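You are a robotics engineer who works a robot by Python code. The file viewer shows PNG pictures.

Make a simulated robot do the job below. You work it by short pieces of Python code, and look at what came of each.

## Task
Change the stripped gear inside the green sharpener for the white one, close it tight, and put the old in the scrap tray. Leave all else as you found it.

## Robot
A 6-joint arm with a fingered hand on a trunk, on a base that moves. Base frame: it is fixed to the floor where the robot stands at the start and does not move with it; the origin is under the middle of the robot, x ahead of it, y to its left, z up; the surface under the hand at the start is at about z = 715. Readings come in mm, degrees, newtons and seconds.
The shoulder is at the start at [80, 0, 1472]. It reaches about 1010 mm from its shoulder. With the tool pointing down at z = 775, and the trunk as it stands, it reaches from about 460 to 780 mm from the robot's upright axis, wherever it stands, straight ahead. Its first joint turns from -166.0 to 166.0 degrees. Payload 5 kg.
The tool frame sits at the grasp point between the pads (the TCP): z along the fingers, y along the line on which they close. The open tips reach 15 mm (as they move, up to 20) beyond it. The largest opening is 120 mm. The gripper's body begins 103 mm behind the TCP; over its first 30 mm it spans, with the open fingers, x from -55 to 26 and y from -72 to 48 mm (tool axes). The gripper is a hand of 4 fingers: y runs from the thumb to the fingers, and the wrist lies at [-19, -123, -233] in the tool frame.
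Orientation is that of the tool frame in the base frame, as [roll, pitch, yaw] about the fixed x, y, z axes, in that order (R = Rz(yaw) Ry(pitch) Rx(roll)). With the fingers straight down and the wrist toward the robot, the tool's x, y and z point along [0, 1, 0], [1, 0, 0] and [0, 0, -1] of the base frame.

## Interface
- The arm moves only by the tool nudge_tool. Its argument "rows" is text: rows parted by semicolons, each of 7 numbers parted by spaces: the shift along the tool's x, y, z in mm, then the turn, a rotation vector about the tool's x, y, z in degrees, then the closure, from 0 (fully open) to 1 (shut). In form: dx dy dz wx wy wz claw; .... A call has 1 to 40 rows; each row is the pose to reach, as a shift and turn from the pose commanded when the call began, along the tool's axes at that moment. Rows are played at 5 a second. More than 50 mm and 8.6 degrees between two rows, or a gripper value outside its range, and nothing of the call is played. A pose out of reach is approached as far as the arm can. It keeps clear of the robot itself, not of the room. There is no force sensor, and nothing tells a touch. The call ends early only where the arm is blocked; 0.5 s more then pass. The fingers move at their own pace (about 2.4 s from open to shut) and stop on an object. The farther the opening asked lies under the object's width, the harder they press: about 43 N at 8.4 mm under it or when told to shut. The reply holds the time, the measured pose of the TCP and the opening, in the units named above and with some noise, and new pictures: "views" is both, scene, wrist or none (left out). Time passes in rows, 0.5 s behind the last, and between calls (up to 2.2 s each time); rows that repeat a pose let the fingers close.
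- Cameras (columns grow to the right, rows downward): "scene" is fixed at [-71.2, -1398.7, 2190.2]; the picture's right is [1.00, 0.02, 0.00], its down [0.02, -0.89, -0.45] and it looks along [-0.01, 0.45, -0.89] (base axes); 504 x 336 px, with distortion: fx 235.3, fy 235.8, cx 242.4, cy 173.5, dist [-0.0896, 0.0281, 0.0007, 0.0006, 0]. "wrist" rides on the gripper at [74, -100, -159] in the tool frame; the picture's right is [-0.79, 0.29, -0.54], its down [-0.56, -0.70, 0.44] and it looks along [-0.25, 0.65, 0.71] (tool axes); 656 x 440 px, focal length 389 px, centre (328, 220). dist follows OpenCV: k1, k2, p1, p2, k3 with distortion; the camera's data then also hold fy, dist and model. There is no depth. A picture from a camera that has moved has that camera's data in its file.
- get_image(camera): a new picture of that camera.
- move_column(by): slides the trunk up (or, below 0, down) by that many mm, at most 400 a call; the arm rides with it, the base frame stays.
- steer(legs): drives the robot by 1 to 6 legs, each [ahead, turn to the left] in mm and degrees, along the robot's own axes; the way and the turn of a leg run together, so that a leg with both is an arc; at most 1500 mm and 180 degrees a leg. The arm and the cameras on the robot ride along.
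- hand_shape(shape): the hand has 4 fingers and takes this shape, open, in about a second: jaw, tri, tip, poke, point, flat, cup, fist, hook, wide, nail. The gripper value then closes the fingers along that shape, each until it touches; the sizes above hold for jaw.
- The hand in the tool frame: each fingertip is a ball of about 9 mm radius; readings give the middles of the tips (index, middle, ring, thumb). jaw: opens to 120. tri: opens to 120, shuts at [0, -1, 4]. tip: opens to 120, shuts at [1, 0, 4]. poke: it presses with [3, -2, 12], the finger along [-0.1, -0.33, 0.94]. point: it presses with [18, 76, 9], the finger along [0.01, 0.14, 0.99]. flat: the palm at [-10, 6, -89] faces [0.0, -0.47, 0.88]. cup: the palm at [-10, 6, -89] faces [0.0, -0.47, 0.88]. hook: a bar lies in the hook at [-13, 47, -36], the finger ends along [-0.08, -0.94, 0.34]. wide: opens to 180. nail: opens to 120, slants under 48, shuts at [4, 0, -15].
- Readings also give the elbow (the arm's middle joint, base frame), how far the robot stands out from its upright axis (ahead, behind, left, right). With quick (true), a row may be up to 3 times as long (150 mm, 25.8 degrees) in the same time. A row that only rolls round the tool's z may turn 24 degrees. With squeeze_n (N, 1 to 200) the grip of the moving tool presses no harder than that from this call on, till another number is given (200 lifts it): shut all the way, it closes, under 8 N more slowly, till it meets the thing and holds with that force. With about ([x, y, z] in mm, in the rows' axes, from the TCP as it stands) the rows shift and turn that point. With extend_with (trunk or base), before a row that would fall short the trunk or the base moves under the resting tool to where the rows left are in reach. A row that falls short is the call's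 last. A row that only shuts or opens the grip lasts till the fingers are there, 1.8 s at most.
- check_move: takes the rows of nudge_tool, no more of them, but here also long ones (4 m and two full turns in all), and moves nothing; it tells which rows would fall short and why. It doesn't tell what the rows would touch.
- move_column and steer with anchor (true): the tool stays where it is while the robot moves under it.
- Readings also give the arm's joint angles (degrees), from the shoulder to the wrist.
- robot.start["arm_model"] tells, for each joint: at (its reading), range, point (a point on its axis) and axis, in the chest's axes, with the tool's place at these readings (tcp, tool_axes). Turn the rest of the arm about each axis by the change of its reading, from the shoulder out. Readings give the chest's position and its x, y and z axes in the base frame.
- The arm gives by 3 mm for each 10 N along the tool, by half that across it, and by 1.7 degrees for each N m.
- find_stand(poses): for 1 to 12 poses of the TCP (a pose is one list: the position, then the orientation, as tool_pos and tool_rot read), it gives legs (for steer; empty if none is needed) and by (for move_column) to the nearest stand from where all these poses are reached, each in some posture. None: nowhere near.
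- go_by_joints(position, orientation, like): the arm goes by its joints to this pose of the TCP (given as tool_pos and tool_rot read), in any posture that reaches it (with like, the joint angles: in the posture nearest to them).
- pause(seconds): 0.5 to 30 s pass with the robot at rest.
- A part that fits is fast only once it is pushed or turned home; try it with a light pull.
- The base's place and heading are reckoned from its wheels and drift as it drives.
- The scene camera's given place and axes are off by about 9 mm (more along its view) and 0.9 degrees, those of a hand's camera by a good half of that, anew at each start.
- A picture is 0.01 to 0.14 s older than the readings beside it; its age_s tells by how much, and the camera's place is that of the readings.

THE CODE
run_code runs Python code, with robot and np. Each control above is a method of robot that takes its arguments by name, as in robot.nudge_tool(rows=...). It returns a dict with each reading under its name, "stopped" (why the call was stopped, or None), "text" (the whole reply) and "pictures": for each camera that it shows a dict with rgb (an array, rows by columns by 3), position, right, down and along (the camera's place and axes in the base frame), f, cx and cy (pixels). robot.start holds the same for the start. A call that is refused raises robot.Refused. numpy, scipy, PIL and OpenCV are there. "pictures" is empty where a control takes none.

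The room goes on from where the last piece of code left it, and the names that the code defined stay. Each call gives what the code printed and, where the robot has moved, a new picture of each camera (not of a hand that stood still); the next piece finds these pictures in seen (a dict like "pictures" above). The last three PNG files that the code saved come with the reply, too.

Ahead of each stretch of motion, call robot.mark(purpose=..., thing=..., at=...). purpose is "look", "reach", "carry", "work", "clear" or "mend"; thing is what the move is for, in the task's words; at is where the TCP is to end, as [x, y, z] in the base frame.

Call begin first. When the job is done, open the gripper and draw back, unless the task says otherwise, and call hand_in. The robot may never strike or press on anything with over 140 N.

Request:
begin()

```text
The code runs in /workdir/runs/start0.
time_s: 0.0
tool_pos: [433.2, -274.3, 960.2]
tool_rot: [180.0, -0.1, 90.1]
opening: 119.6
shape: jaw
fingertips: [[7.1, 67.7, 4.7], [-13.5, 68.7, 5.3], [-35.5, 69.3, -0.7], [-0.1, -69.0, 1.9]]
joint angles: [52.1, 2.3, 0.0, 115.8, 28.4, -92.8, -44.2]
elbow: [112.4, -44.0, 1065.1]
trunk travel left (down, up): [-751.0, 89.0]
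robot x, y, heading: [-1.3, 1.0, 0.1]
stands out: [524.0, 296.0, 338.0, 349.0]
chest position: [0.2, -1.0, 1471.6]
chest axes: [[1.0, 0.0, 0.0], [0.0, 1.0, 0.0001], [0.0, -0.0001, 1.0]]
at 0 s; pictures: scene, wrist
```

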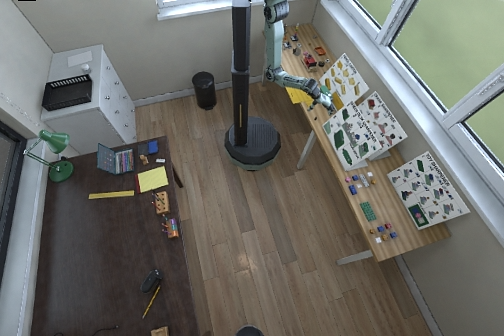

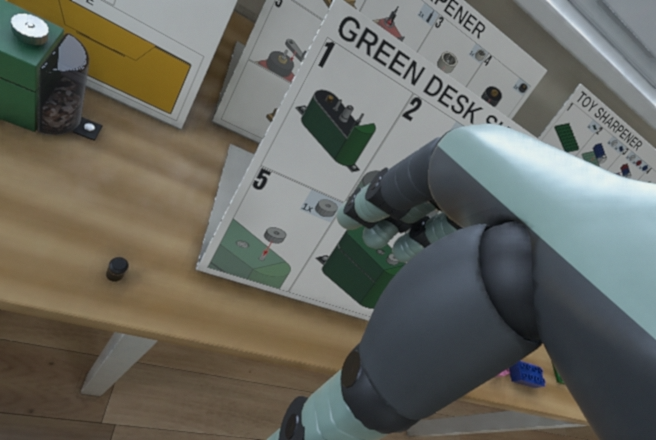

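```python
from PIL import Image
import json
s=robot.start
for k,v in s.items():
    if k!='pictures': print(k,':',v)
for c,p in s['pictures'].items():
    print(c,{k:v for k,v in p.items() if k!='rgb'})
def save(p,name,scale=2,crop=None):
    im=Image.fromarray(p['rgb'] if isinstance(p,dict) else p)
    if crop: im=im.crop(crop)
    im=im.resize((int(im.width*scale),int(im.height*scale)),Image.BICUBIC)
    im.save(name)
save(s['pictures']['scene'],'a.png',5,(250,0,480,280))
save(s['pictures']['wrist'],'b.png',2)
```

```text
stopped : None
text : time_s: 0.0
tool_pos: [433.2, -274.3, 960.2]
tool_rot: [180.0, -0.1, 90.1]
opening: 119.6
shape: jaw
fingertips: [[7.1, 67.7, 4.7], [-13.5, 68.7, 5.3], [-35.5, 69.3, -0.7], [-0.1, -69.0, 1.9]]
joint angles: [52.1, 2.3, 0.0, 115.8, 28.4, -92.8, -44.2]
elbow: [112.4, -44.0, 1065.1]
trunk travel left (down, up): [-751.0, 89.0]
robot x, y, heading: [-1.3, 1.0, 0.1]
stands out: [524.0, 296.0, 338.0, 349.0]
chest position: [0.2, -1.0, 1471.6]
chest axes: [[1.0, 0.0, 0.0], [0.0, 1.0, 0.0001], [0.0, -0.0001, 1.0]]
time_s : 0.0
tool_pos : [433.2, -274.3, 960.2]
tool_rot : [180.0, -0.1, 90.1]
opening : 119.6
shape : jaw
fingertips : [[7.1, 67.7, 4.7], [-13.5, 68.7, 5.3], [-35.5, 69.3, -0.7], [-0.1, -69.0, 1.9]]
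joint angles : [52.1, 2.3, 0.0, 115.8, 28.4, -92.8, -44.2]
elbow : [112.4, -44.0, 1065.1]
trunk travel left (down, up) : [-751.0, 89.0]
robot x, y, heading : [-1.3, 1.0, 0.1]
stands out : [524.0, 296.0, 338.0, 349.0]
chest position : [0.2, -1.0, 1471.6]
chest axes : [[1.0, 0.0, 0.0], [0.0, 1.0, 0.0001], [0.0, -0.0001, 1.0]]
arm_model : {'at': [52.08, 2.3, 0.0, 115.76, 28.38, -92.82, -44.19], 'range': [[-164.0, 164.0], [-66.0, 124.0], [0.0, 0.0], [2.0, 147.0], [-164.0, 164.0], [-115.0, 115.0], [-172.0, 172.0]], 'point': [[79.9, 0.1, 105.1], [79.9, 0.1, 0.1], [83.0, -3.8, -122.0], [113.8, -43.3, -405.2], [183.9, -133.4, -388.2], [309.3, -294.3, -279.4], [351.4, -294.3, -335.3]], 'axis': [[0.0, -0.0001, -1.0], [-0.7889, -0.6145, 0.0], [0.0, 0.0, 0.0], [-0.7889, -0.6145, 0.0], [0.5423, -0.6962, 0.4704], [-0.5567, -0.7171, -0.4194], [0.6019, -0.0001, -0.7986]], 'slides': [False, False, False, False, False, False, False], 'tcp': [432.2, -274.9, -512.4], 'tool_axes': [[0.0001, 1.0, -0.0001], [1.0, -0.0001, 0.0001], [0.0001, -0.0001, -1.0]]}
scene {'position': array([  -71.2, -1398.7,  2190.2]), 'right': array([0.9998, 0.02  , 0.    ]), 'down': array([ 0.0178, -0.8922, -0.4513]), 'along': array([-0.009 ,  0.4513, -0.8924]), 'f': 235.3, 'cx': 242.4, 'cy': 173.5, 'fy': 235.8, 'dist': array([-0.0896,  0.0281,  0.0007,  0.0006,  0.    ]), 'model': 'radial', 'age_s': 0.035}
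wrist {'position': array([ 330.9, -202.4, 1117.2]), 'right': array([ 0.2898, -0.789 ,  0.5418]), 'down': array([-0.7004, -0.5606, -0.4416]), 'along': array([ 0.6522, -0.2515, -0.7151]), 'f': 389.2, 'cx': 328.0, 'cy': 220.0, 'age_s': 0.014}
at 0 s; pictures: a.png, b.png
```

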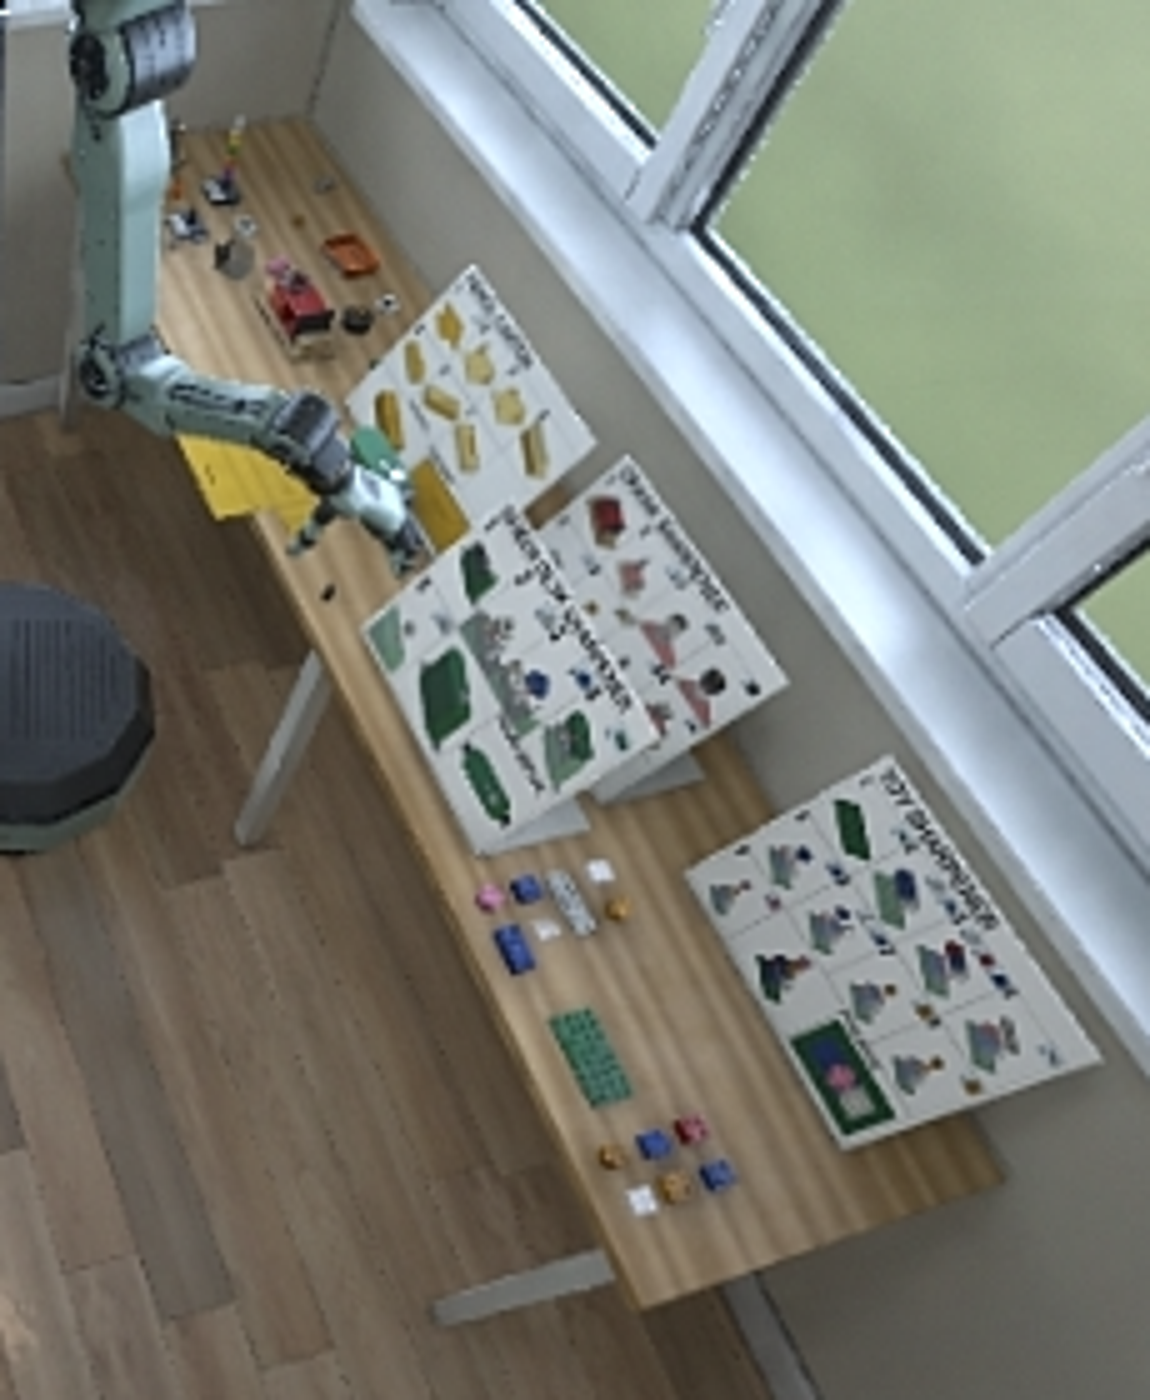

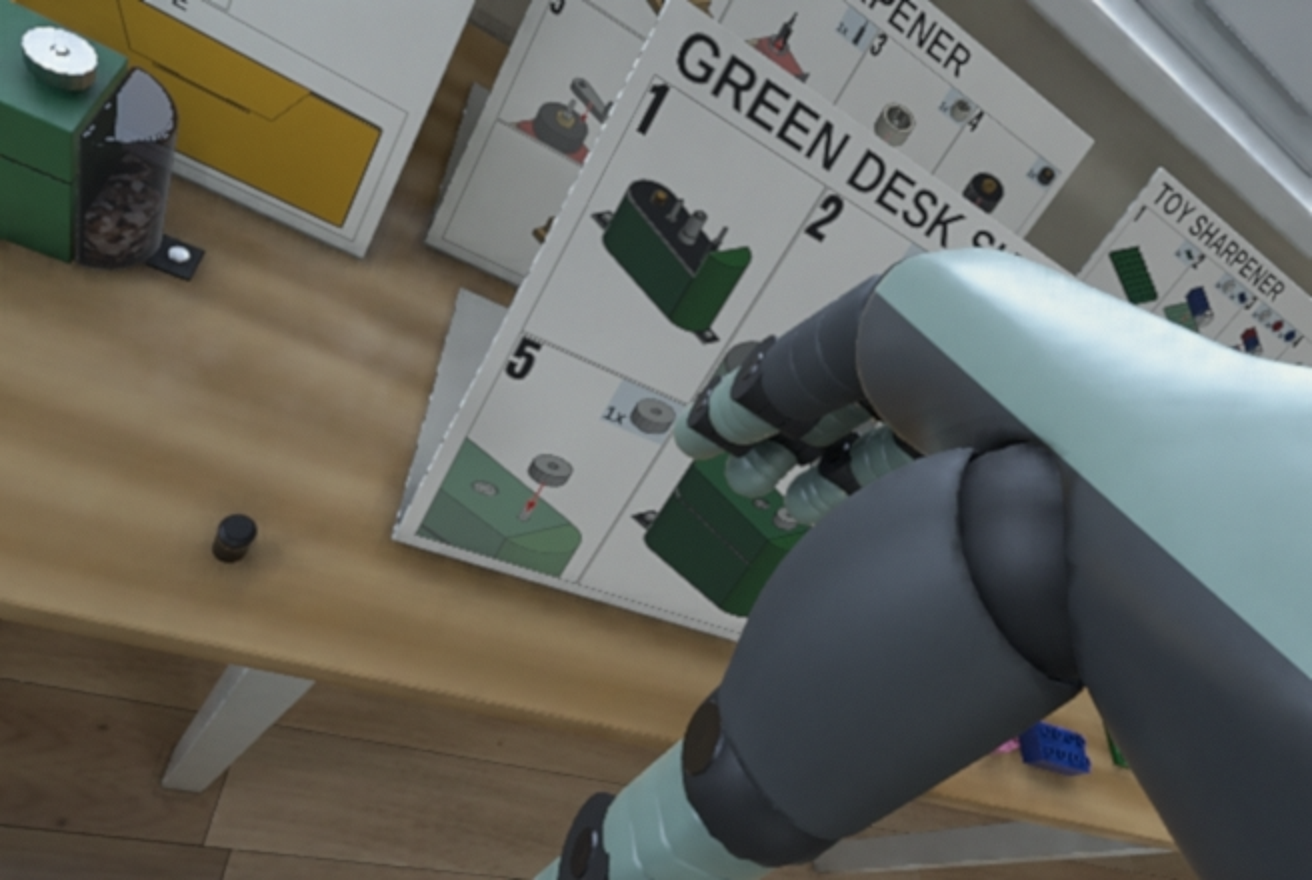

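```python
import cv2
from scipy.spatial.transform import Rotation as Rot
def Rm(rot): return Rot.from_euler('xyz',rot,degrees=True).as_matrix()
def ray(p,u,v):
    if 'dist' in p:
        K=np.array([[p['f'],0,p['cx']],[0,p.get('fy',p['f']),p['cy']],[0,0,1.]])
        x,y=cv2.undistortPoints(np.array([[[u,v]]],float),K,np.array(p['dist'],float)).ravel()
    else:
        x=(u-p['cx'])/p['f']; y=(v-p['cy'])/p['f']
    d=np.array(p['along'])+x*np.array(p['right'])+y*np.array(p['down'])
    return np.array(p['position'],float),d/np.linalg.norm(d)
def onz(p,u,v,z=715):
    o,d=ray(p,u,v); return o+d*(z-o[2])/d[2]
def proj(p,P):
    q=np.array(P,float)-p['position']
    x,y,z=q@p['right'],q@p['down'],q@p['along']
    x/=z;y/=z
    if 'dist' in p:
        k1,k2,p1,p2,k3=p['dist']; r2=x*x+y*y; k=1+k1*r2+k2*r2*r2+k3*r2**3
        x,y=x*k+2*p1*x*y+p2*(r2+2*x*x), y*k+p1*(r2+2*y*y)+2*p2*x*y
    return np.array([p['cx']+p['f']*x,p['cy']+p.get('fy',p['f'])*y])
def tri(*obs):
    A=np.zeros((3,3));b=np.zeros(3);rs=[]
    for p,u,v in obs:
        o,d=ray(p,u,v);M=np.eye(3)-np.outer(d,d);A+=M;b+=M@o;rs.append((o,M))
    X=np.linalg.solve(A,b)
    return X,[round(float(np.linalg.norm(M@(X-o))),1) for o,M in rs]
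np.set_printoptions(precision=1,suppress=True)
S0=s['pictures']['scene'];W0=s['pictures']['wrist']
def sc(u,v): return (250+u/5,v/5)
for n,(u,v) in dict(black=(328,592),sheetL=(361,628),sheetR=(478,850),tabNR=(640,1308),tabFR=(1005,1180),tabFL=(305,118),orange=(350,255),red=(300,330),white=(387,303),white2=(245,226),yellow=(220,518),yel2=(178,436),tabedge=(310,640),gray=(232,262)).items():
    print(n,onz(S0,*sc(u,v)))
print('green top',onz(S0,*sc(372,450),800))
for n,(u,v) in dict(black=(232,550),sheetL=(395,540),foot=(180,257),gcorner=(75,262),e1=(0,603),e2=(600,720)).items():
    print(n,onz(W0,u/2,v/2))
print('nut',tri((W0,30,26),(S0,*sc(397,475))))
print(tri((W0,395/2,540/2),(S0,*sc(361,628))), tri((W0,668/2,0),(S0,*sc(507,505))))
save(S0,'a.png',10,(275,15,360,130))
save(W0,'b.png',4,(0,0,330,300))
```

```text
black [ 495.8 -142.3  715. ]
sheetL [ 539.5 -214.   715. ]
sheetR [ 655.7 -609.4  715. ]
tabNR [  752.4 -1236.4   715. ]
tabFR [ 1285.2 -1081.    715. ]
tabFL [ 631.4 1208.7  715. ]
orange [659.1 728.  715. ]
red [528.8 495.1 715. ]
white [710.  583.7 715. ]
white2 [456.9 810.6 715. ]
yellow [333.2  11.4 715. ]
yel2 [276.1 202.6 715. ]
tabedge [ 454.2 -240.6  715. ]
gray [418.9 692.9 715. ]
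green top [577.9  91.4 800. ]
black [ 479.1 -165.3  715. ]
sheetL [ 527.1 -227.3  715. ]
foot [603.8 -47.6 715. ]
gcorner [566.3 -18.5 715. ]
e1 [ 414.  -108.2  715. ]
e2 [ 498.1 -377.   715. ]
nut (array([600.4,  16.9, 810.8]), [6.4, 6.4])
(array([ 528. , -226.2,  727. ]), [6.1, 6.1]) (array([ 681.9, -184.7,  964.7]), [0.1, 0.1])
at 0 s; pictures: a.png, b.png
```

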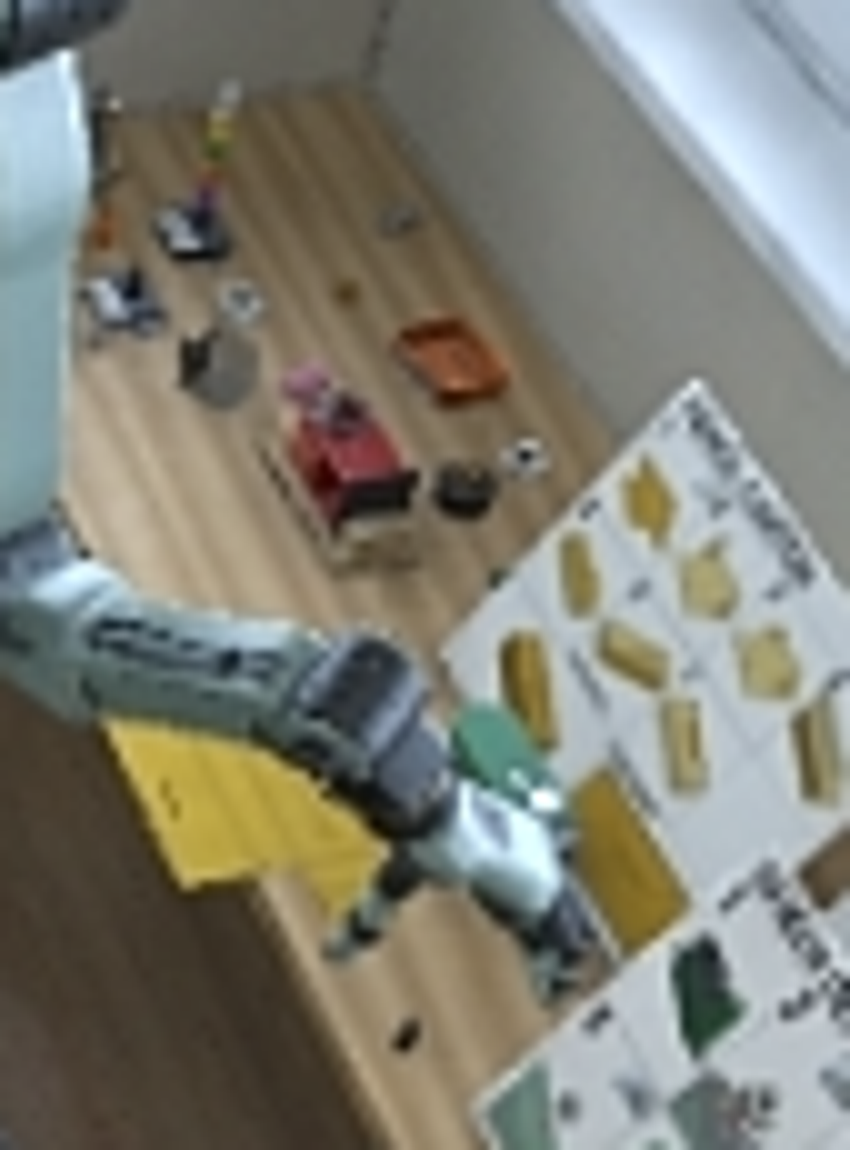

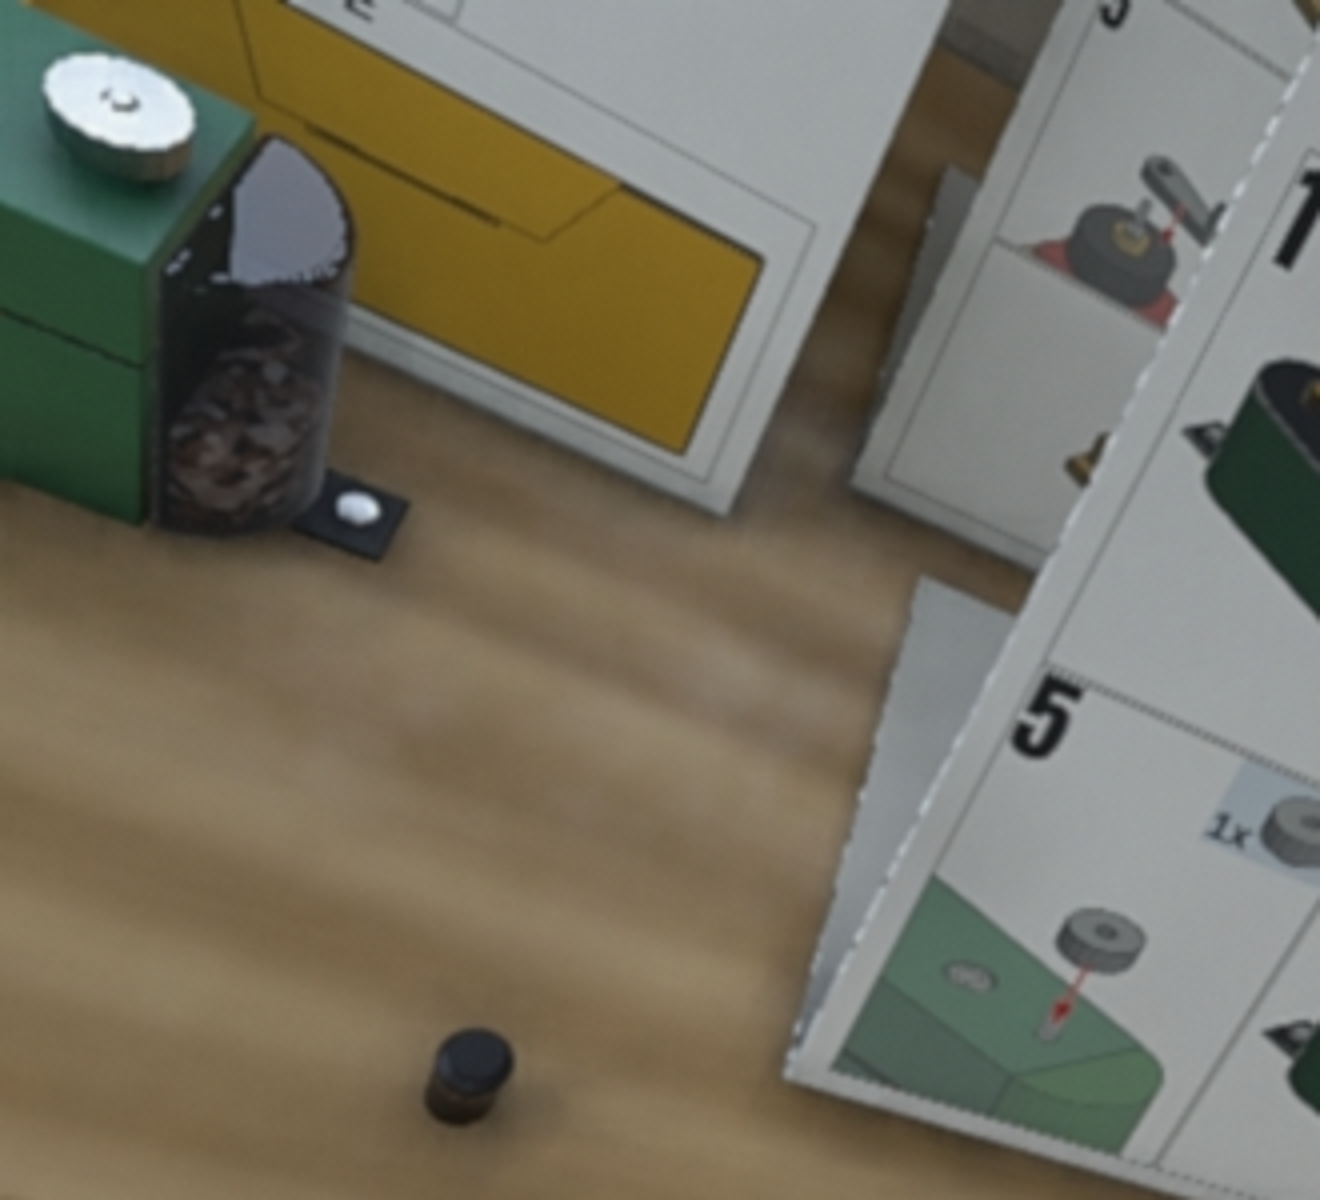

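```python
CAMP=np.array([74,-100,-159.]);
R0=Rm(s['tool_rot']);P0=np.array(s['tool_pos'])
CAMP=R0.T@(W0['position']-P0); CAMR=R0.T@np.array([W0['right'],W0['down'],W0['along']]).T
print(CAMP,CAMR.round(3).tolist())
def camat(P,R):
    A=R@CAMR
    return dict(position=np.array(P)+R@CAMP,right=A[:,0],down=A[:,1],along=A[:,2],f=389.2,cx=328.,cy=220.)
def Rdown(yaw,tilt=0,side=0):
    # yaw: heading of the tool's y axis (deg from base x)
    return Rot.from_euler('z',yaw,degrees=True).as_matrix()@Rot.from_euler('y',-tilt,degrees=True).as_matrix()@Rot.from_euler('x',side,degrees=True).as_matrix()@np.array([[0,1,0],[1,0,0],[0,0,-1.]]).T
BL=np.array([528,-226,722.]);TL=np.array([682,-185,965.]);w=np.array([0.287,-0.958,0])*410
for P,yaw in [((433,-274,960),-35),((433,-330,960),-30),((400,-400,960),-25),((400,-430,960),-20),((380,-450,940),-20)]:
    c=camat(P,Rdown(yaw))
    print(P,yaw,c['position'],[proj(c,q).round().tolist() for q in (TL,TL+w,BL+w,BL)])
```

```text
[  72.4 -102.2 -156.9] [[-0.789, -0.56, -0.254], [0.288, -0.701, 0.652], [-0.543, 0.441, 0.715]]
(433, -274, 960) -35 [ 390.8 -156.1 1116.9] [[129.0, -94.0], [458.0, 11.0], [391.0, 203.0], [134.0, 277.0]]
(433, -330, 960) -30 [ 380.7 -216.3 1116.9] [[63.0, -137.0], [452.0, 16.0], [379.0, 216.0], [76.0, 269.0]]
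(400, -400, 960) -25 [ 338.  -291.2 1116.9] [[-17.0, -230.0], [429.0, -5.0], [352.0, 204.0], [5.0, 214.0]]
(400, -430, 960) -20 [ 328.7 -327.1 1116.9] [[-15.0, -247.0], [434.0, 4.0], [349.0, 212.0], [-14.0, 192.0]]
(380, -450, 940) -20 [ 308.7 -347.1 1096.9] [[-46.0, -332.0], [432.0, -29.0], [345.0, 190.0], [-35.0, 153.0]]
at 0 s; pictures: none, as the robot has not moved
```

```python
from scipy.optimize import minimize
from scipy import ndimage as ndi
mask=np.zeros((440,656),np.uint8)
cv2.fillPoly(mask,[np.array([(335,215),(360,175),(440,132),(480,122),(656,180),(656,440),(265,440),(345,345),(378,275)])],1)
free=np.pad(1-mask,1)
def vis(uv):
    u,v=uv
    pts=np.array([(0,0),(656,0),(656,180),(480,122),(440,132),(360,175),(335,215),(378,275),(345,345),(265,440),(0,440)],np.float32)
    return cv2.pointPolygonTest(pts,(float(u),float(v)),True)
grid=[TL+w*a+(BL-TL)*b for a in (0.25,0.5,0.75,1) for b in (0.12,0.5,0.95)]
def pose(x): return P0+x[:3]*100, Rot.from_rotvec(x[3:]*30,degrees=True).as_matrix()@R0
def cost(x):
    P,R=pose(x);c=camat(P,R)
    return sum(max(0,8-vis(proj(c,q)))**2 for q in grid)*0.01+np.sum(x**2)+max(0,940-P[2])**2*.01
best=min((minimize(cost,np.random.randn(6)*.5,method='Powell') for i in range(8)),key=lambda r:r.fun)
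P,R=pose(best.x);print(best.fun,P,best.x[3:]*30,Rot.from_matrix(R).as_euler('xyz',degrees=True))
c=camat(P,R);print(c['position'],[proj(c,q).round().tolist() for q in (TL,TL+w,BL+w,BL)])
```

```text
1.2050508625348162 [ 412.3 -298.8  983.8] [-12.8  -4.1 -27.5] [172.9  11.2  61.8]
[ 352.5 -154.7 1110.1] [[144.0, -113.0], [418.0, 74.0], [331.0, 235.0], [51.0, 246.0]]
at 0 s; pictures: none, as the robot has not moved
```

```python
from scipy.spatial.transform import Slerp
class St: pass
G=St(); G.P=np.array([433.,-274.5,960.]); G.R=Rdown(0); G.c=0.0; G.log=[]; G.pics={}
def rowstr(poses,P=None,R=None):
    P=G.P if P is None else P; R=G.R if R is None else R
    out=[]
    for p,r,c in poses:
        d=R.T@(np.array(p)-P); wv=Rot.from_matrix(R.T@r).as_rotvec(degrees=True)
        out.append(' '.join('%.2f'%x for x in (*d,*wv))+' %.4f'%c)
    return '; '.join(out)
def seg(a,b,mm=35,deg=7,n=None):
    p0,r0,c0=a;p1,r1,c1=b
    p0=np.array(p0,float);p1=np.array(p1,float)
    rv=Rot.from_matrix(r0.T@r1).as_rotvec()
    if n is None: n=max(1,int(np.ceil(max(np.linalg.norm(p1-p0)/mm,np.degrees(np.linalg.norm(rv))/deg))))
    return [(p0+(p1-p0)*t,r0@Rot.from_rotvec(rv*t).as_matrix(),c0+(c1-c0)*t) for t in np.arange(1,n+1)/n]
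def cur(): return (G.P.copy(),G.R.copy(),G.c)
def path(wps,start=None):
    # wps: (P,R,c[,mm,deg]) ; None keeps the last value
    a=cur() if start is None else start;out=[]
    for wp in wps:
        b=(a[0] if wp[0] is None else np.array(wp[0],float), a[1] if wp[1] is None else wp[1], a[2] if wp[2] is None else wp[2])
        out+=seg(a,b,*wp[3:]);a=b
    return out
def brief(r):
    print({k:r[k] for k in ('time_s','tool_pos','tool_rot','opening','joint angles','fingertips','stopped') if k in r})
def play(poses,views='both',**kw):
    assert len(poses)<=40,len(poses)
    r=robot.nudge_tool(rows=rowstr(poses),views=views,**kw) if views else robot.nudge_tool(rows=rowstr(poses),**kw)
    G.P,G.R,G.c=np.array(poses[-1][0],float),poses[-1][1],poses[-1][2]
    G.last=r;G.log.append(r);brief(r)
    e=np.array(r['tool_pos'])-G.P; er=Rot.from_matrix(Rm(r['tool_rot'])@G.R.T).as_rotvec(degrees=True)
    print('  err',e,er)
    if r['stopped']: print(r['text'])
    return r
def chk(poses):
    r=robot.check_move(rows=rowstr(poses)); print(r['text']); return r
robot.mark(purpose='look',thing="green sharpener's instruction sheet",at=P.tolist())
r=play(path([(P,R,0.0,20,6)]))
W1=r['pictures']['wrist'];S1=r['pictures']['scene']
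save(W1,'a.png',3,(0,0,480,340))
```

```text
{'time_s': 1.7, 'tool_pos': [411.3, -300.5, 981.6], 'tool_rot': [172.6, 11.0, 61.7], 'opening': 119.6, 'joint angles': [45.2, -8.2, 0.0, 127.8, 4.3, -74.4, -20.9], 'fingertips': [[7.1, 67.7, 4.7], [-13.5, 68.7, 5.3], [-35.5, 69.3, -0.7], [-0.1, -69.0, 1.9]], 'stopped': None}
  err [-1.  -1.7 -2.2] [ 0.  -0.4 -0.1]
at 2 s; pictures: scene, wrist, a.png
```

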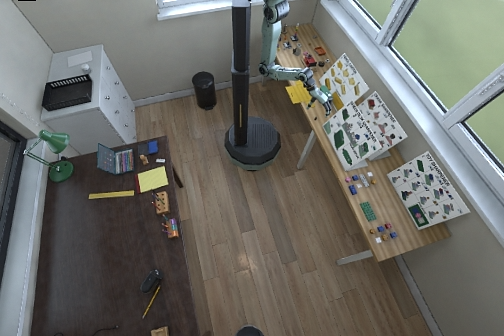

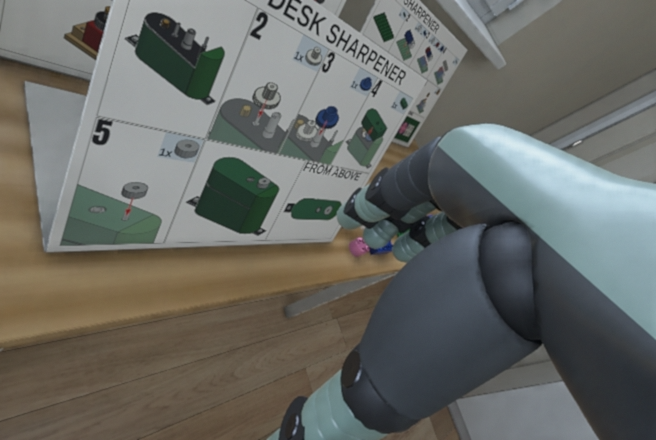

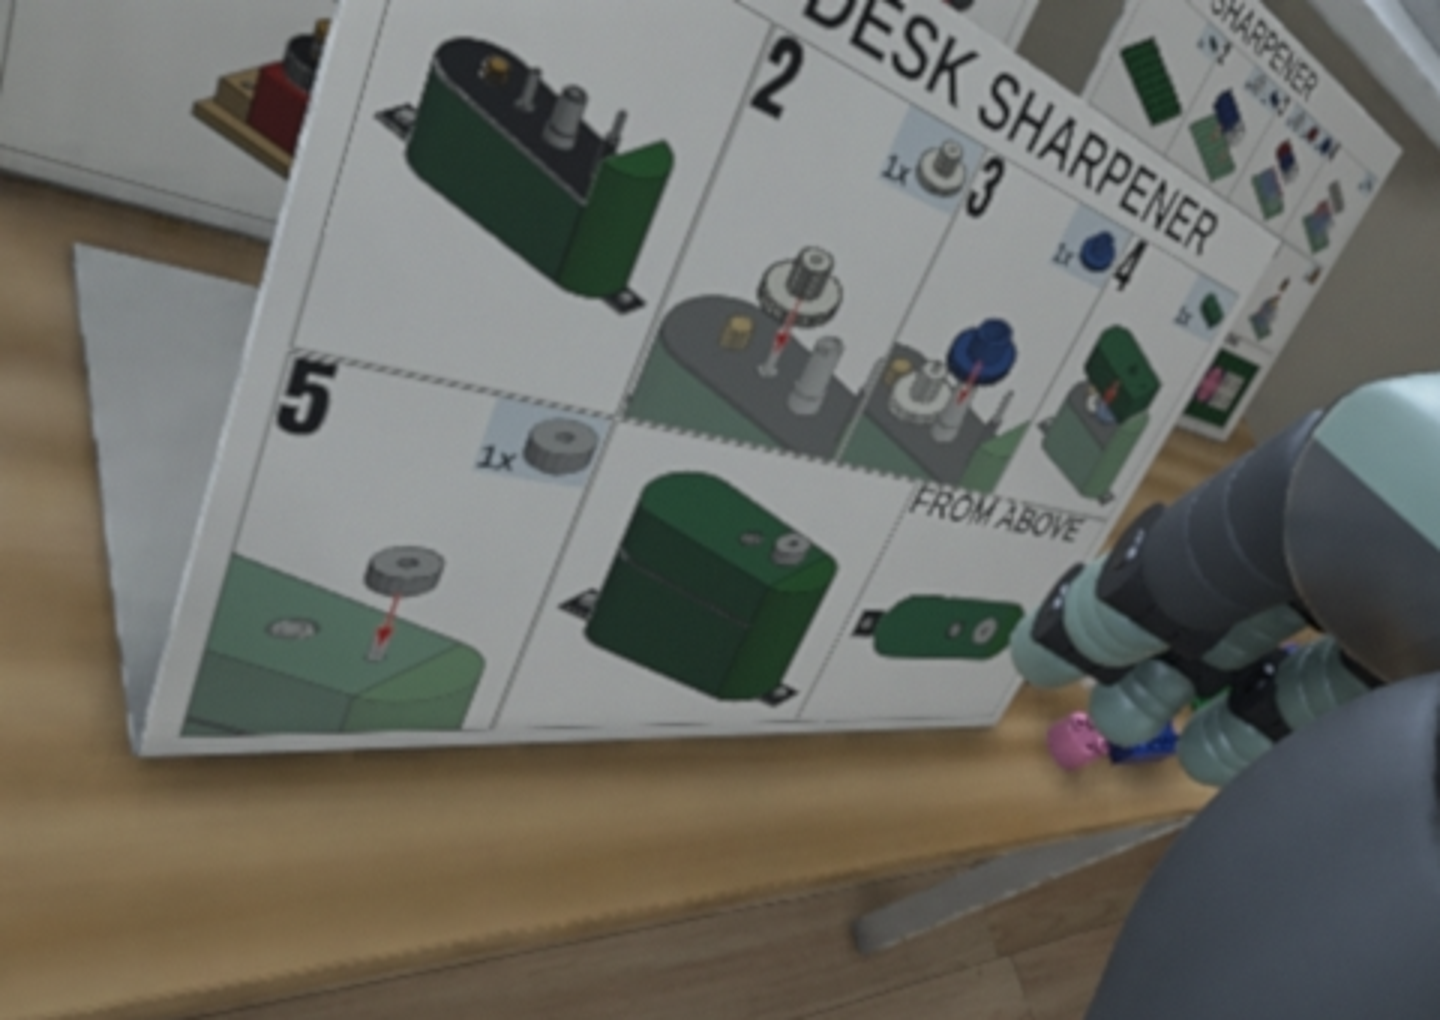

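```python
def grab(cam='wrist',n=6):
    ps=[]
    for i in range(n):
        r=robot.get_image(camera=cam); ps.append(r['pictures'][cam])
    p=dict(ps[-1]); p['rgbf']=np.mean([q['rgb'].astype(float) for q in ps],0); p['rgb']=p['rgbf'].round().astype(np.uint8)
    for k in ('position','right','down','along'): p[k]=np.mean([q[k] for q in ps],0)
    G.rimg=r
    return p
W1=grab('wrist');S1=grab('scene')
print(G.rimg['text'])
src=np.array([(352/3,0),(1290/3,235/3),(997/3,725/3),(138/3,757/3)],np.float32)
# grid corners
src=np.array([(772/3,28/3),(1128/3,240/3),(800/3,718/3),(495/3,728/3)],np.float32)
dst=np.array([(450,120),(1200,120),(900+0,1000),(450,1000)],np.float32)
dst=np.array([(450,100),(1250,100),(1030,980),(450,980)],np.float32)
src=np.array([(772/3,28/3),(1272/3,300/3),(985/3,715/3),(495/3,728/3)],np.float32)
dst=np.array([(400,60),(1540,60),(1540,1000),(400,1000)],np.float32)
H=cv2.getPerspectiveTransform(src,dst)
Image.fromarray(cv2.warpPerspective(W1['rgb'],H,(1600,1050),flags=cv2.INTER_CUBIC)).save('a.png')
save(S1,'b.png',10,(275,15,360,130))
```

```text
taken
at 2 s; pictures: a.png, b.png
```

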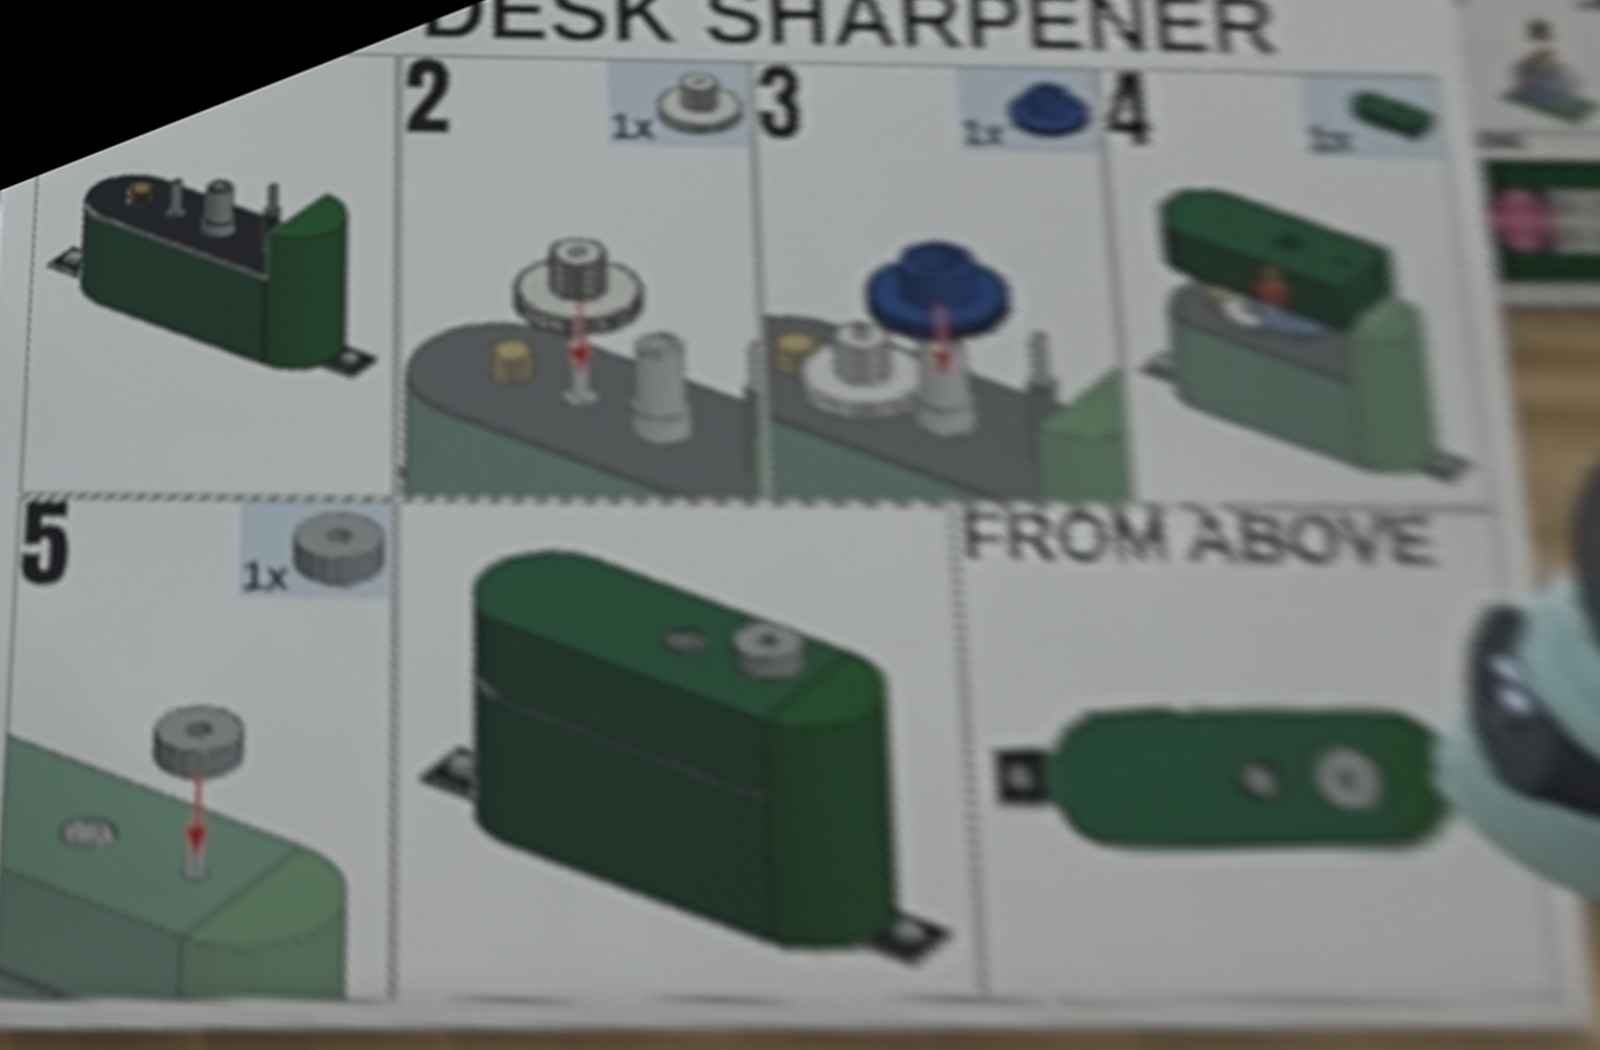

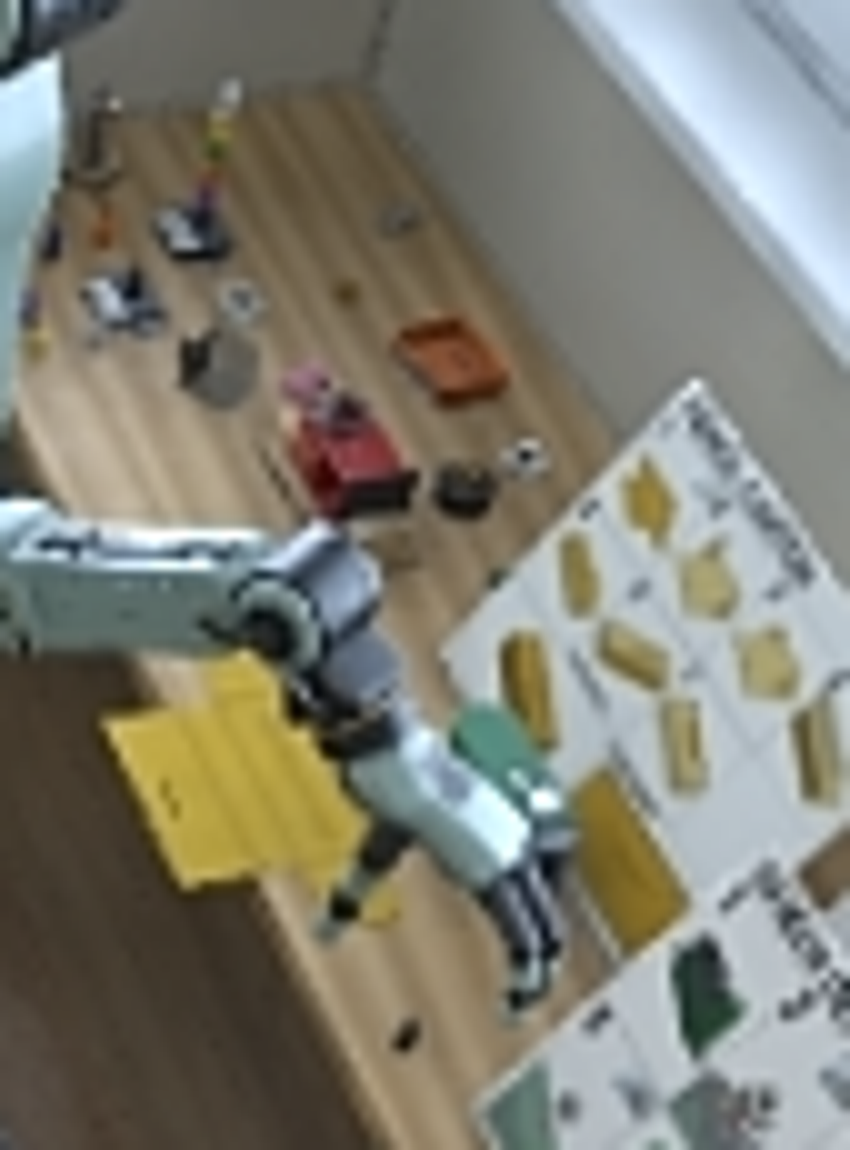

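```python
AM=s['arm_model'];AT=np.array(AM['at']);AP=np.array(AM['point']);AX=np.array(AM['axis']);RNG=np.array(AM['range'])
TCP0=np.array(AM['tcp']);TA0=np.array(AM['tool_axes']).T
def fk(q,allp=False):
    R=np.eye(3);t=np.zeros(3);pts=[]
    for i in range(7):
        pts.append(R@AP[i]+t)
        if i==2: continue
        Ri=Rot.from_rotvec(AX[i]/np.linalg.norm(AX[i])*np.radians(q[i]-AT[i])).as_matrix()
        t=t+R@(AP[i]-Ri@AP[i]);R=R@Ri
    return (R@TCP0+t,R@TA0,np.array(pts)) if allp else (R@TCP0+t,R@TA0)
from scipy.optimize import least_squares
IDX=[0,1,3,4,5,6]
def ik(P,R,q0,chest,head):
    Rc=Rot.from_euler('z',head,degrees=True).as_matrix()
    p=Rc.T@(np.array(P)-chest);Rr=Rc.T@R
    def f(x):
        q=np.zeros(7);q[IDX]=x;a,b=fk(q)
        return np.r_[(a-p),Rot.from_matrix(b@Rr.T).as_rotvec()*300]
    r=least_squares(f,np.clip(np.array(q0)[IDX],RNG[IDX,0]+.01,RNG[IDX,1]-.01),bounds=(RNG[IDX,0],RNG[IDX,1]))
    q=np.zeros(7);q[IDX]=r.x
    return q,np.linalg.norm(r.fun)
print(fk(G.last['joint angles'])[0]+G.last['chest position'],G.last['tool_pos'])
print('legs',onz(S0,*sc(243,838),0),onz(S0,*sc(68,425),0),onz(S0,*sc(437,1312),0), 'legtop',tri((W0,270/2,670/2),(S0,*sc(318,655))),'legfoot',onz(W0,185/2,785/2,0))
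print('base rim',onz(S0,281,144,100),onz(S0,223,144,100),onz(S0,252,171,60))
print('sheet carton',onz(S0,275+445/10,15+655/10,720),onz(W0,362/2,256/2,717))
save(S1,'a.png',6,(200,0,380,200))
```

```text
[ 410.5 -301.1  982.2] [411.3, -300.5, 981.6]
legs [ 501.8 -209.     0. ] [ 158.1 1010.3    0. ] [  773.9 -1162.9     0. ] legtop (array([ 474.4, -215.1,  642.1]), [14.5, 14.5]) legfoot [ 481.  -222.7    0. ]
base rim [312.4  18.6 100. ] [-305.9    5.6  100. ] [   4.7 -291.    60. ]
sheet carton [588.9 295.2 720. ] [ 678.6 -114.5  717. ]
at 2 s; pictures: a.png
```

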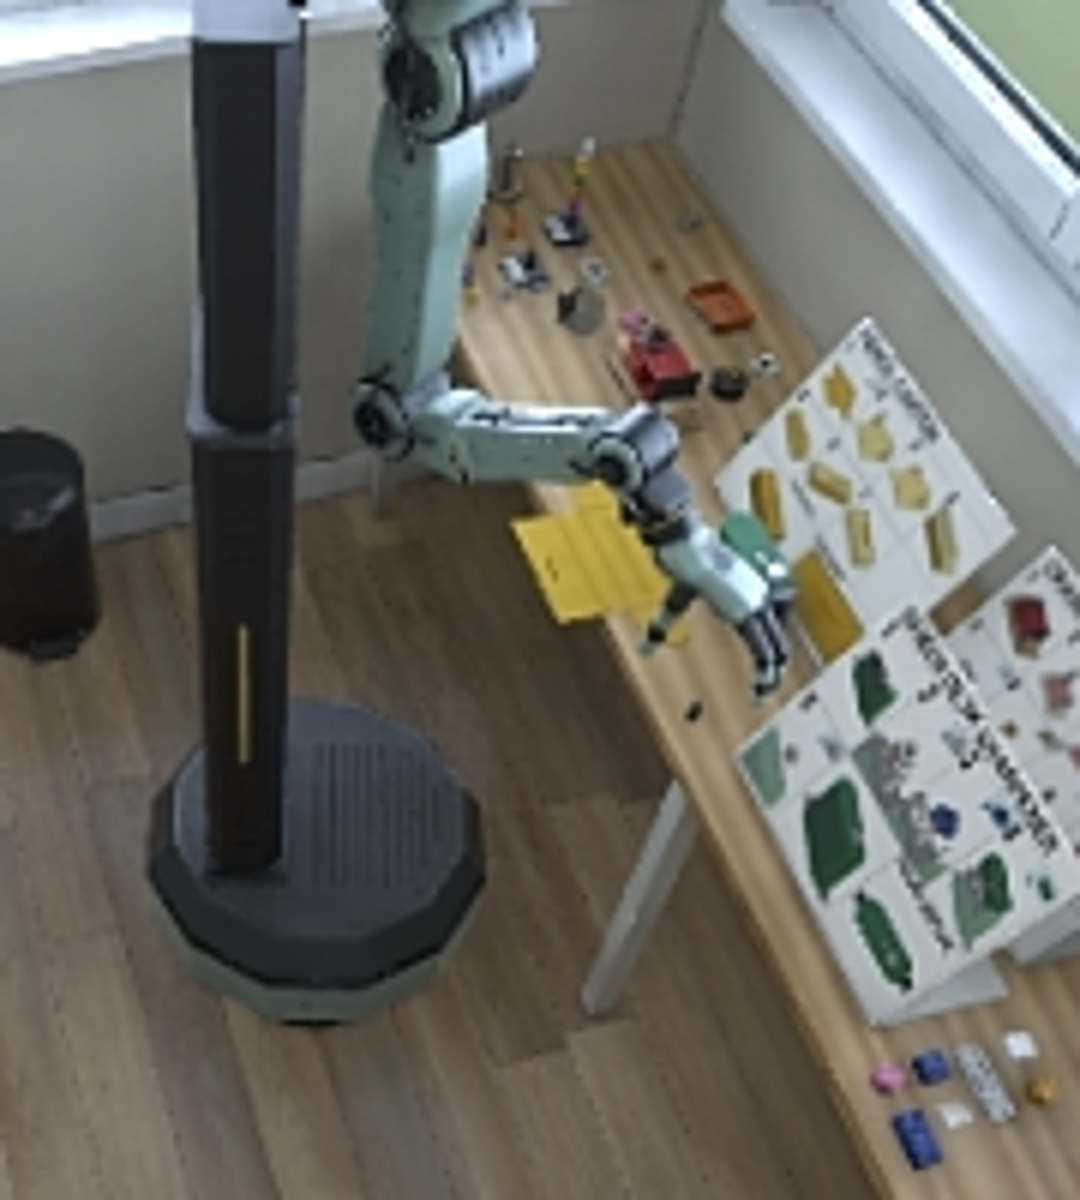

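```python
def yawrange(P,chest,head,Rf=Rdown,step=10):
    sh=chest[:2]+80*np.array([np.cos(np.radians(head)),np.sin(np.radians(head))])
    az=np.degrees(np.arctan2(P[1]-sh[1],P[0]-sh[0]));y0=round(az/10)*10
    q0,e=ik(P,Rf(y0),[head-az,10,0,100,0,-70,0],chest,head)
    if e>1: return None,e
    out=[]
    for sg in (-1,1):
        q=q0;y=y0
        while abs(y-y0)<200:
            q2,e=ik(P,Rf(y+sg*step),q,chest,head)
            if e>1 or np.abs(q2-q).max()>40: break
            q=q2;y+=sg*step
        out.append((y,q.round().tolist()))
    return out,q0.round()
for xy,head,z in [((0,0),0,1472),((50,170),60,1472),((50,170),60,1370),((50,170),60,1270),((100,200),60,1400),((30,200),75,1370)]:
    ch=np.array([*xy,z],float);print(xy,head,z)
    for n,Pq in dict(nut=(600,17,810),A=(710,584,735),B=(457,810,735),tray=(659,728,760)).items():
        print('  ',n,*yawrange(np.array(Pq,float),ch,head))
```

```text
(0, 0) 0 1472
   nut [(-140, [-10.0, 44.0, 0.0, 23.0, -18.0, -100.0, 152.0]), (130, [6.0, 50.0, 0.0, 12.0, 25.0, -90.0, -142.0])] [  0.   2.   0.  90.   0. -55.  -0.]
   A None 132.86418545168172
   B None 161.45236445284607
   tray None 175.5332237979222
(50, 170) 60 1472
   nut [(-140, [72.0, 41.0, 0.0, 30.0, -29.0, -95.0, 131.0]), (80, [94.0, 47.0, 0.0, 19.0, 33.0, -84.0, -124.0])] [ 87.   8.   0.  83.   5. -55.  -9.]
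   A None 21.7582764577756
   B [(40, [1.0, 45.0, 0.0, 7.0, -36.0, -20.0, 50.0]), (60, [5.0, 42.0, 0.0, 12.0, 11.0, -18.0, -14.0])] [  5.  42.   0.  12.  11. -18. -14.]
   tray None 36.020226133254084
(50, 170) 60 1370
   nut [(-140, [72.0, 35.0, 0.0, 59.0, -32.0, -115.0, 119.0]), (130, [87.0, 59.0, 0.0, 12.0, 14.0, -105.0, -157.0])] [ 87.   9.   0.  99.   4. -71.  -7.]
   A [(-20, [23.0, 42.0, 0.0, 33.0, -36.0, -58.0, 71.0]), (60, [38.0, 42.0, 0.0, 33.0, 30.0, -49.0, -53.0])] [ 33.  33.   0.  49.   3. -46.  -4.]
   B [(-10, [-7.0, 43.0, 0.0, 31.0, -39.0, -70.0, 90.0]), (110, [13.0, 46.0, 0.0, 24.0, 39.0, -58.0, -80.0])] [  5.  27.   0.  60.   4. -50.  -7.]
   tray [(0, [14.0, 51.0, 0.0, 20.0, -35.0, -49.0, 65.0]), (60, [25.0, 48.0, 0.0, 26.0, 22.0, -41.0, -37.0])] [ 21.  42.   0.  38.   1. -43.  -1.]
(50, 170) 60 1270
   nut [(-100, [71.0, 24.0, 0.0, 94.0, -40.0, -112.0, 71.0]), (60, [96.0, 32.0, 0.0, 81.0, 40.0, -112.0, -80.0])] [ 87.  14.   0. 111.   4. -88.  -6.]
   A [(-50, [21.0, 52.0, 0.0, 30.0, -37.0, -83.0, 94.0]), (90, [41.0, 52.0, 0.0, 31.0, 37.0, -73.0, -79.0])] [ 33.  32.   0.  69.   2. -64.  -3.]
   B [(-40, [-8.0, 58.0, 0.0, 19.0, -35.0, -89.0, 112.0]), (130, [13.0, 50.0, 0.0, 34.0, 37.0, -82.0, -88.0])] [  5.  27.   0.  77.   4. -67.  -6.]
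   tray [(-20, [11.0, 51.0, 0.0, 36.0, -35.0, -76.0, 74.0]), (90, [28.0, 57.0, 0.0, 25.0, 34.0, -65.0, -69.0])] [ 21.  39.   0.  60.   1. -62.  -1.]
(100, 200) 60 1400
   nut [(-140, [76.0, 28.0, 0.0, 67.0, -33.0, -113.0, 116.0]), (140, [89.0, 47.0, 0.0, 31.0, 7.0, -114.0, -168.0])] [ 91.   3.   0. 101.   1. -67.  -1.]
   A [(-40, [21.0, 39.0, 0.0, 33.0, -39.0, -70.0, 93.0]), (80, [41.0, 39.0, 0.0, 33.0, 38.0, -59.0, -78.0])] [ 33.  23.   0.  61.   3. -47.  -5.]
   B [(-20, [-11.0, 39.0, 0.0, 34.0, -38.0, -77.0, 101.0]), (120, [12.0, 38.0, 0.0, 36.0, 39.0, -66.0, -86.0])] [  3.  19.   0.  68.   2. -50.  -4.]
   tray [(-20, [9.0, 45.0, 0.0, 26.0, -39.0, -63.0, 87.0]), (80, [27.0, 41.0, 0.0, 33.0, 34.0, -53.0, -63.0])] [ 20.  30.   0.  55.   0. -47.  -0.]
(30, 200) 75 1370
   nut [(-150, [91.0, 53.0, 0.0, 24.0, -26.0, -104.0, 134.0]), (80, [110.0, 52.0, 0.0, 27.0, 33.0, -95.0, -117.0])] [101.  16.   0.  90.  -2. -69.   4.]
   A [(-20, [43.0, 47.0, 0.0, 22.0, -37.0, -51.0, 71.0]), (50, [56.0, 46.0, 0.0, 26.0, 28.0, -42.0, -47.0])] [ 51.  37.   0.  42.  -4. -43.   6.]
   B [(-20, [12.0, 44.0, 0.0, 29.0, -39.0, -72.0, 95.0]), (110, [33.0, 47.0, 0.0, 23.0, 40.0, -61.0, -85.0])] [ 24.  25.   0.  63.  -1. -51.   2.]
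   tray [(0, [33.0, 53.0, 0.0, 14.0, -35.0, -44.0, 62.0]), (50, [43.0, 48.0, 0.0, 25.0, 17.0, -39.0, -28.0])] [ 41.  45.   0.  32.   5. -40.  -9.]
at 2 s; pictures: none, as the robot has not moved
```

```python
robot.mark(purpose='reach',thing='green sharpener (stand that also reaches the white gear and scrap tray)',at=[553,431,982])
r=robot.steer(legs=[[0,63],[224,0]]);print(r['text'])
G.last=r
def sync(r):
    G.P=np.array(r['tool_pos'],float);G.R=Rm(r['tool_rot'])
sync(r)
W2=grab('wrist');S2=grab('scene')
save(W2,'a.png',2.4)
save(S2,'b.png',6,(200,0,380,200))
```

```text
time_s: 7.2
tool_pos: [557.2, 435.0, 982.4]
tool_rot: [172.7, 11.1, 124.9]
opening: 119.6
shape: jaw
fingertips: [[7.1, 67.7, 4.7], [-13.5, 68.7, 5.3], [-35.5, 69.3, -0.7], [-0.1, -69.0, 1.9]]
joint angles: [45.2, -8.3, 0.0, 127.9, 4.3, -74.4, -21.0]
elbow: [120.8, 269.4, 1064.6]
trunk travel left (down, up): [-751.0, 89.0]
robot x, y, heading: [103.2, 201.1, 63.1]
stands out: [490.0, 296.0, 338.0, 375.0]
chest position: [103.4, 203.8, 1471.7]
chest axes: [[0.4517, 0.8922, -0.0009], [-0.8922, 0.4517, 0.0001], [0.0004, 0.0007, 1.0]]
at 7 s; pictures: scene, wrist, a.png, b.png
```

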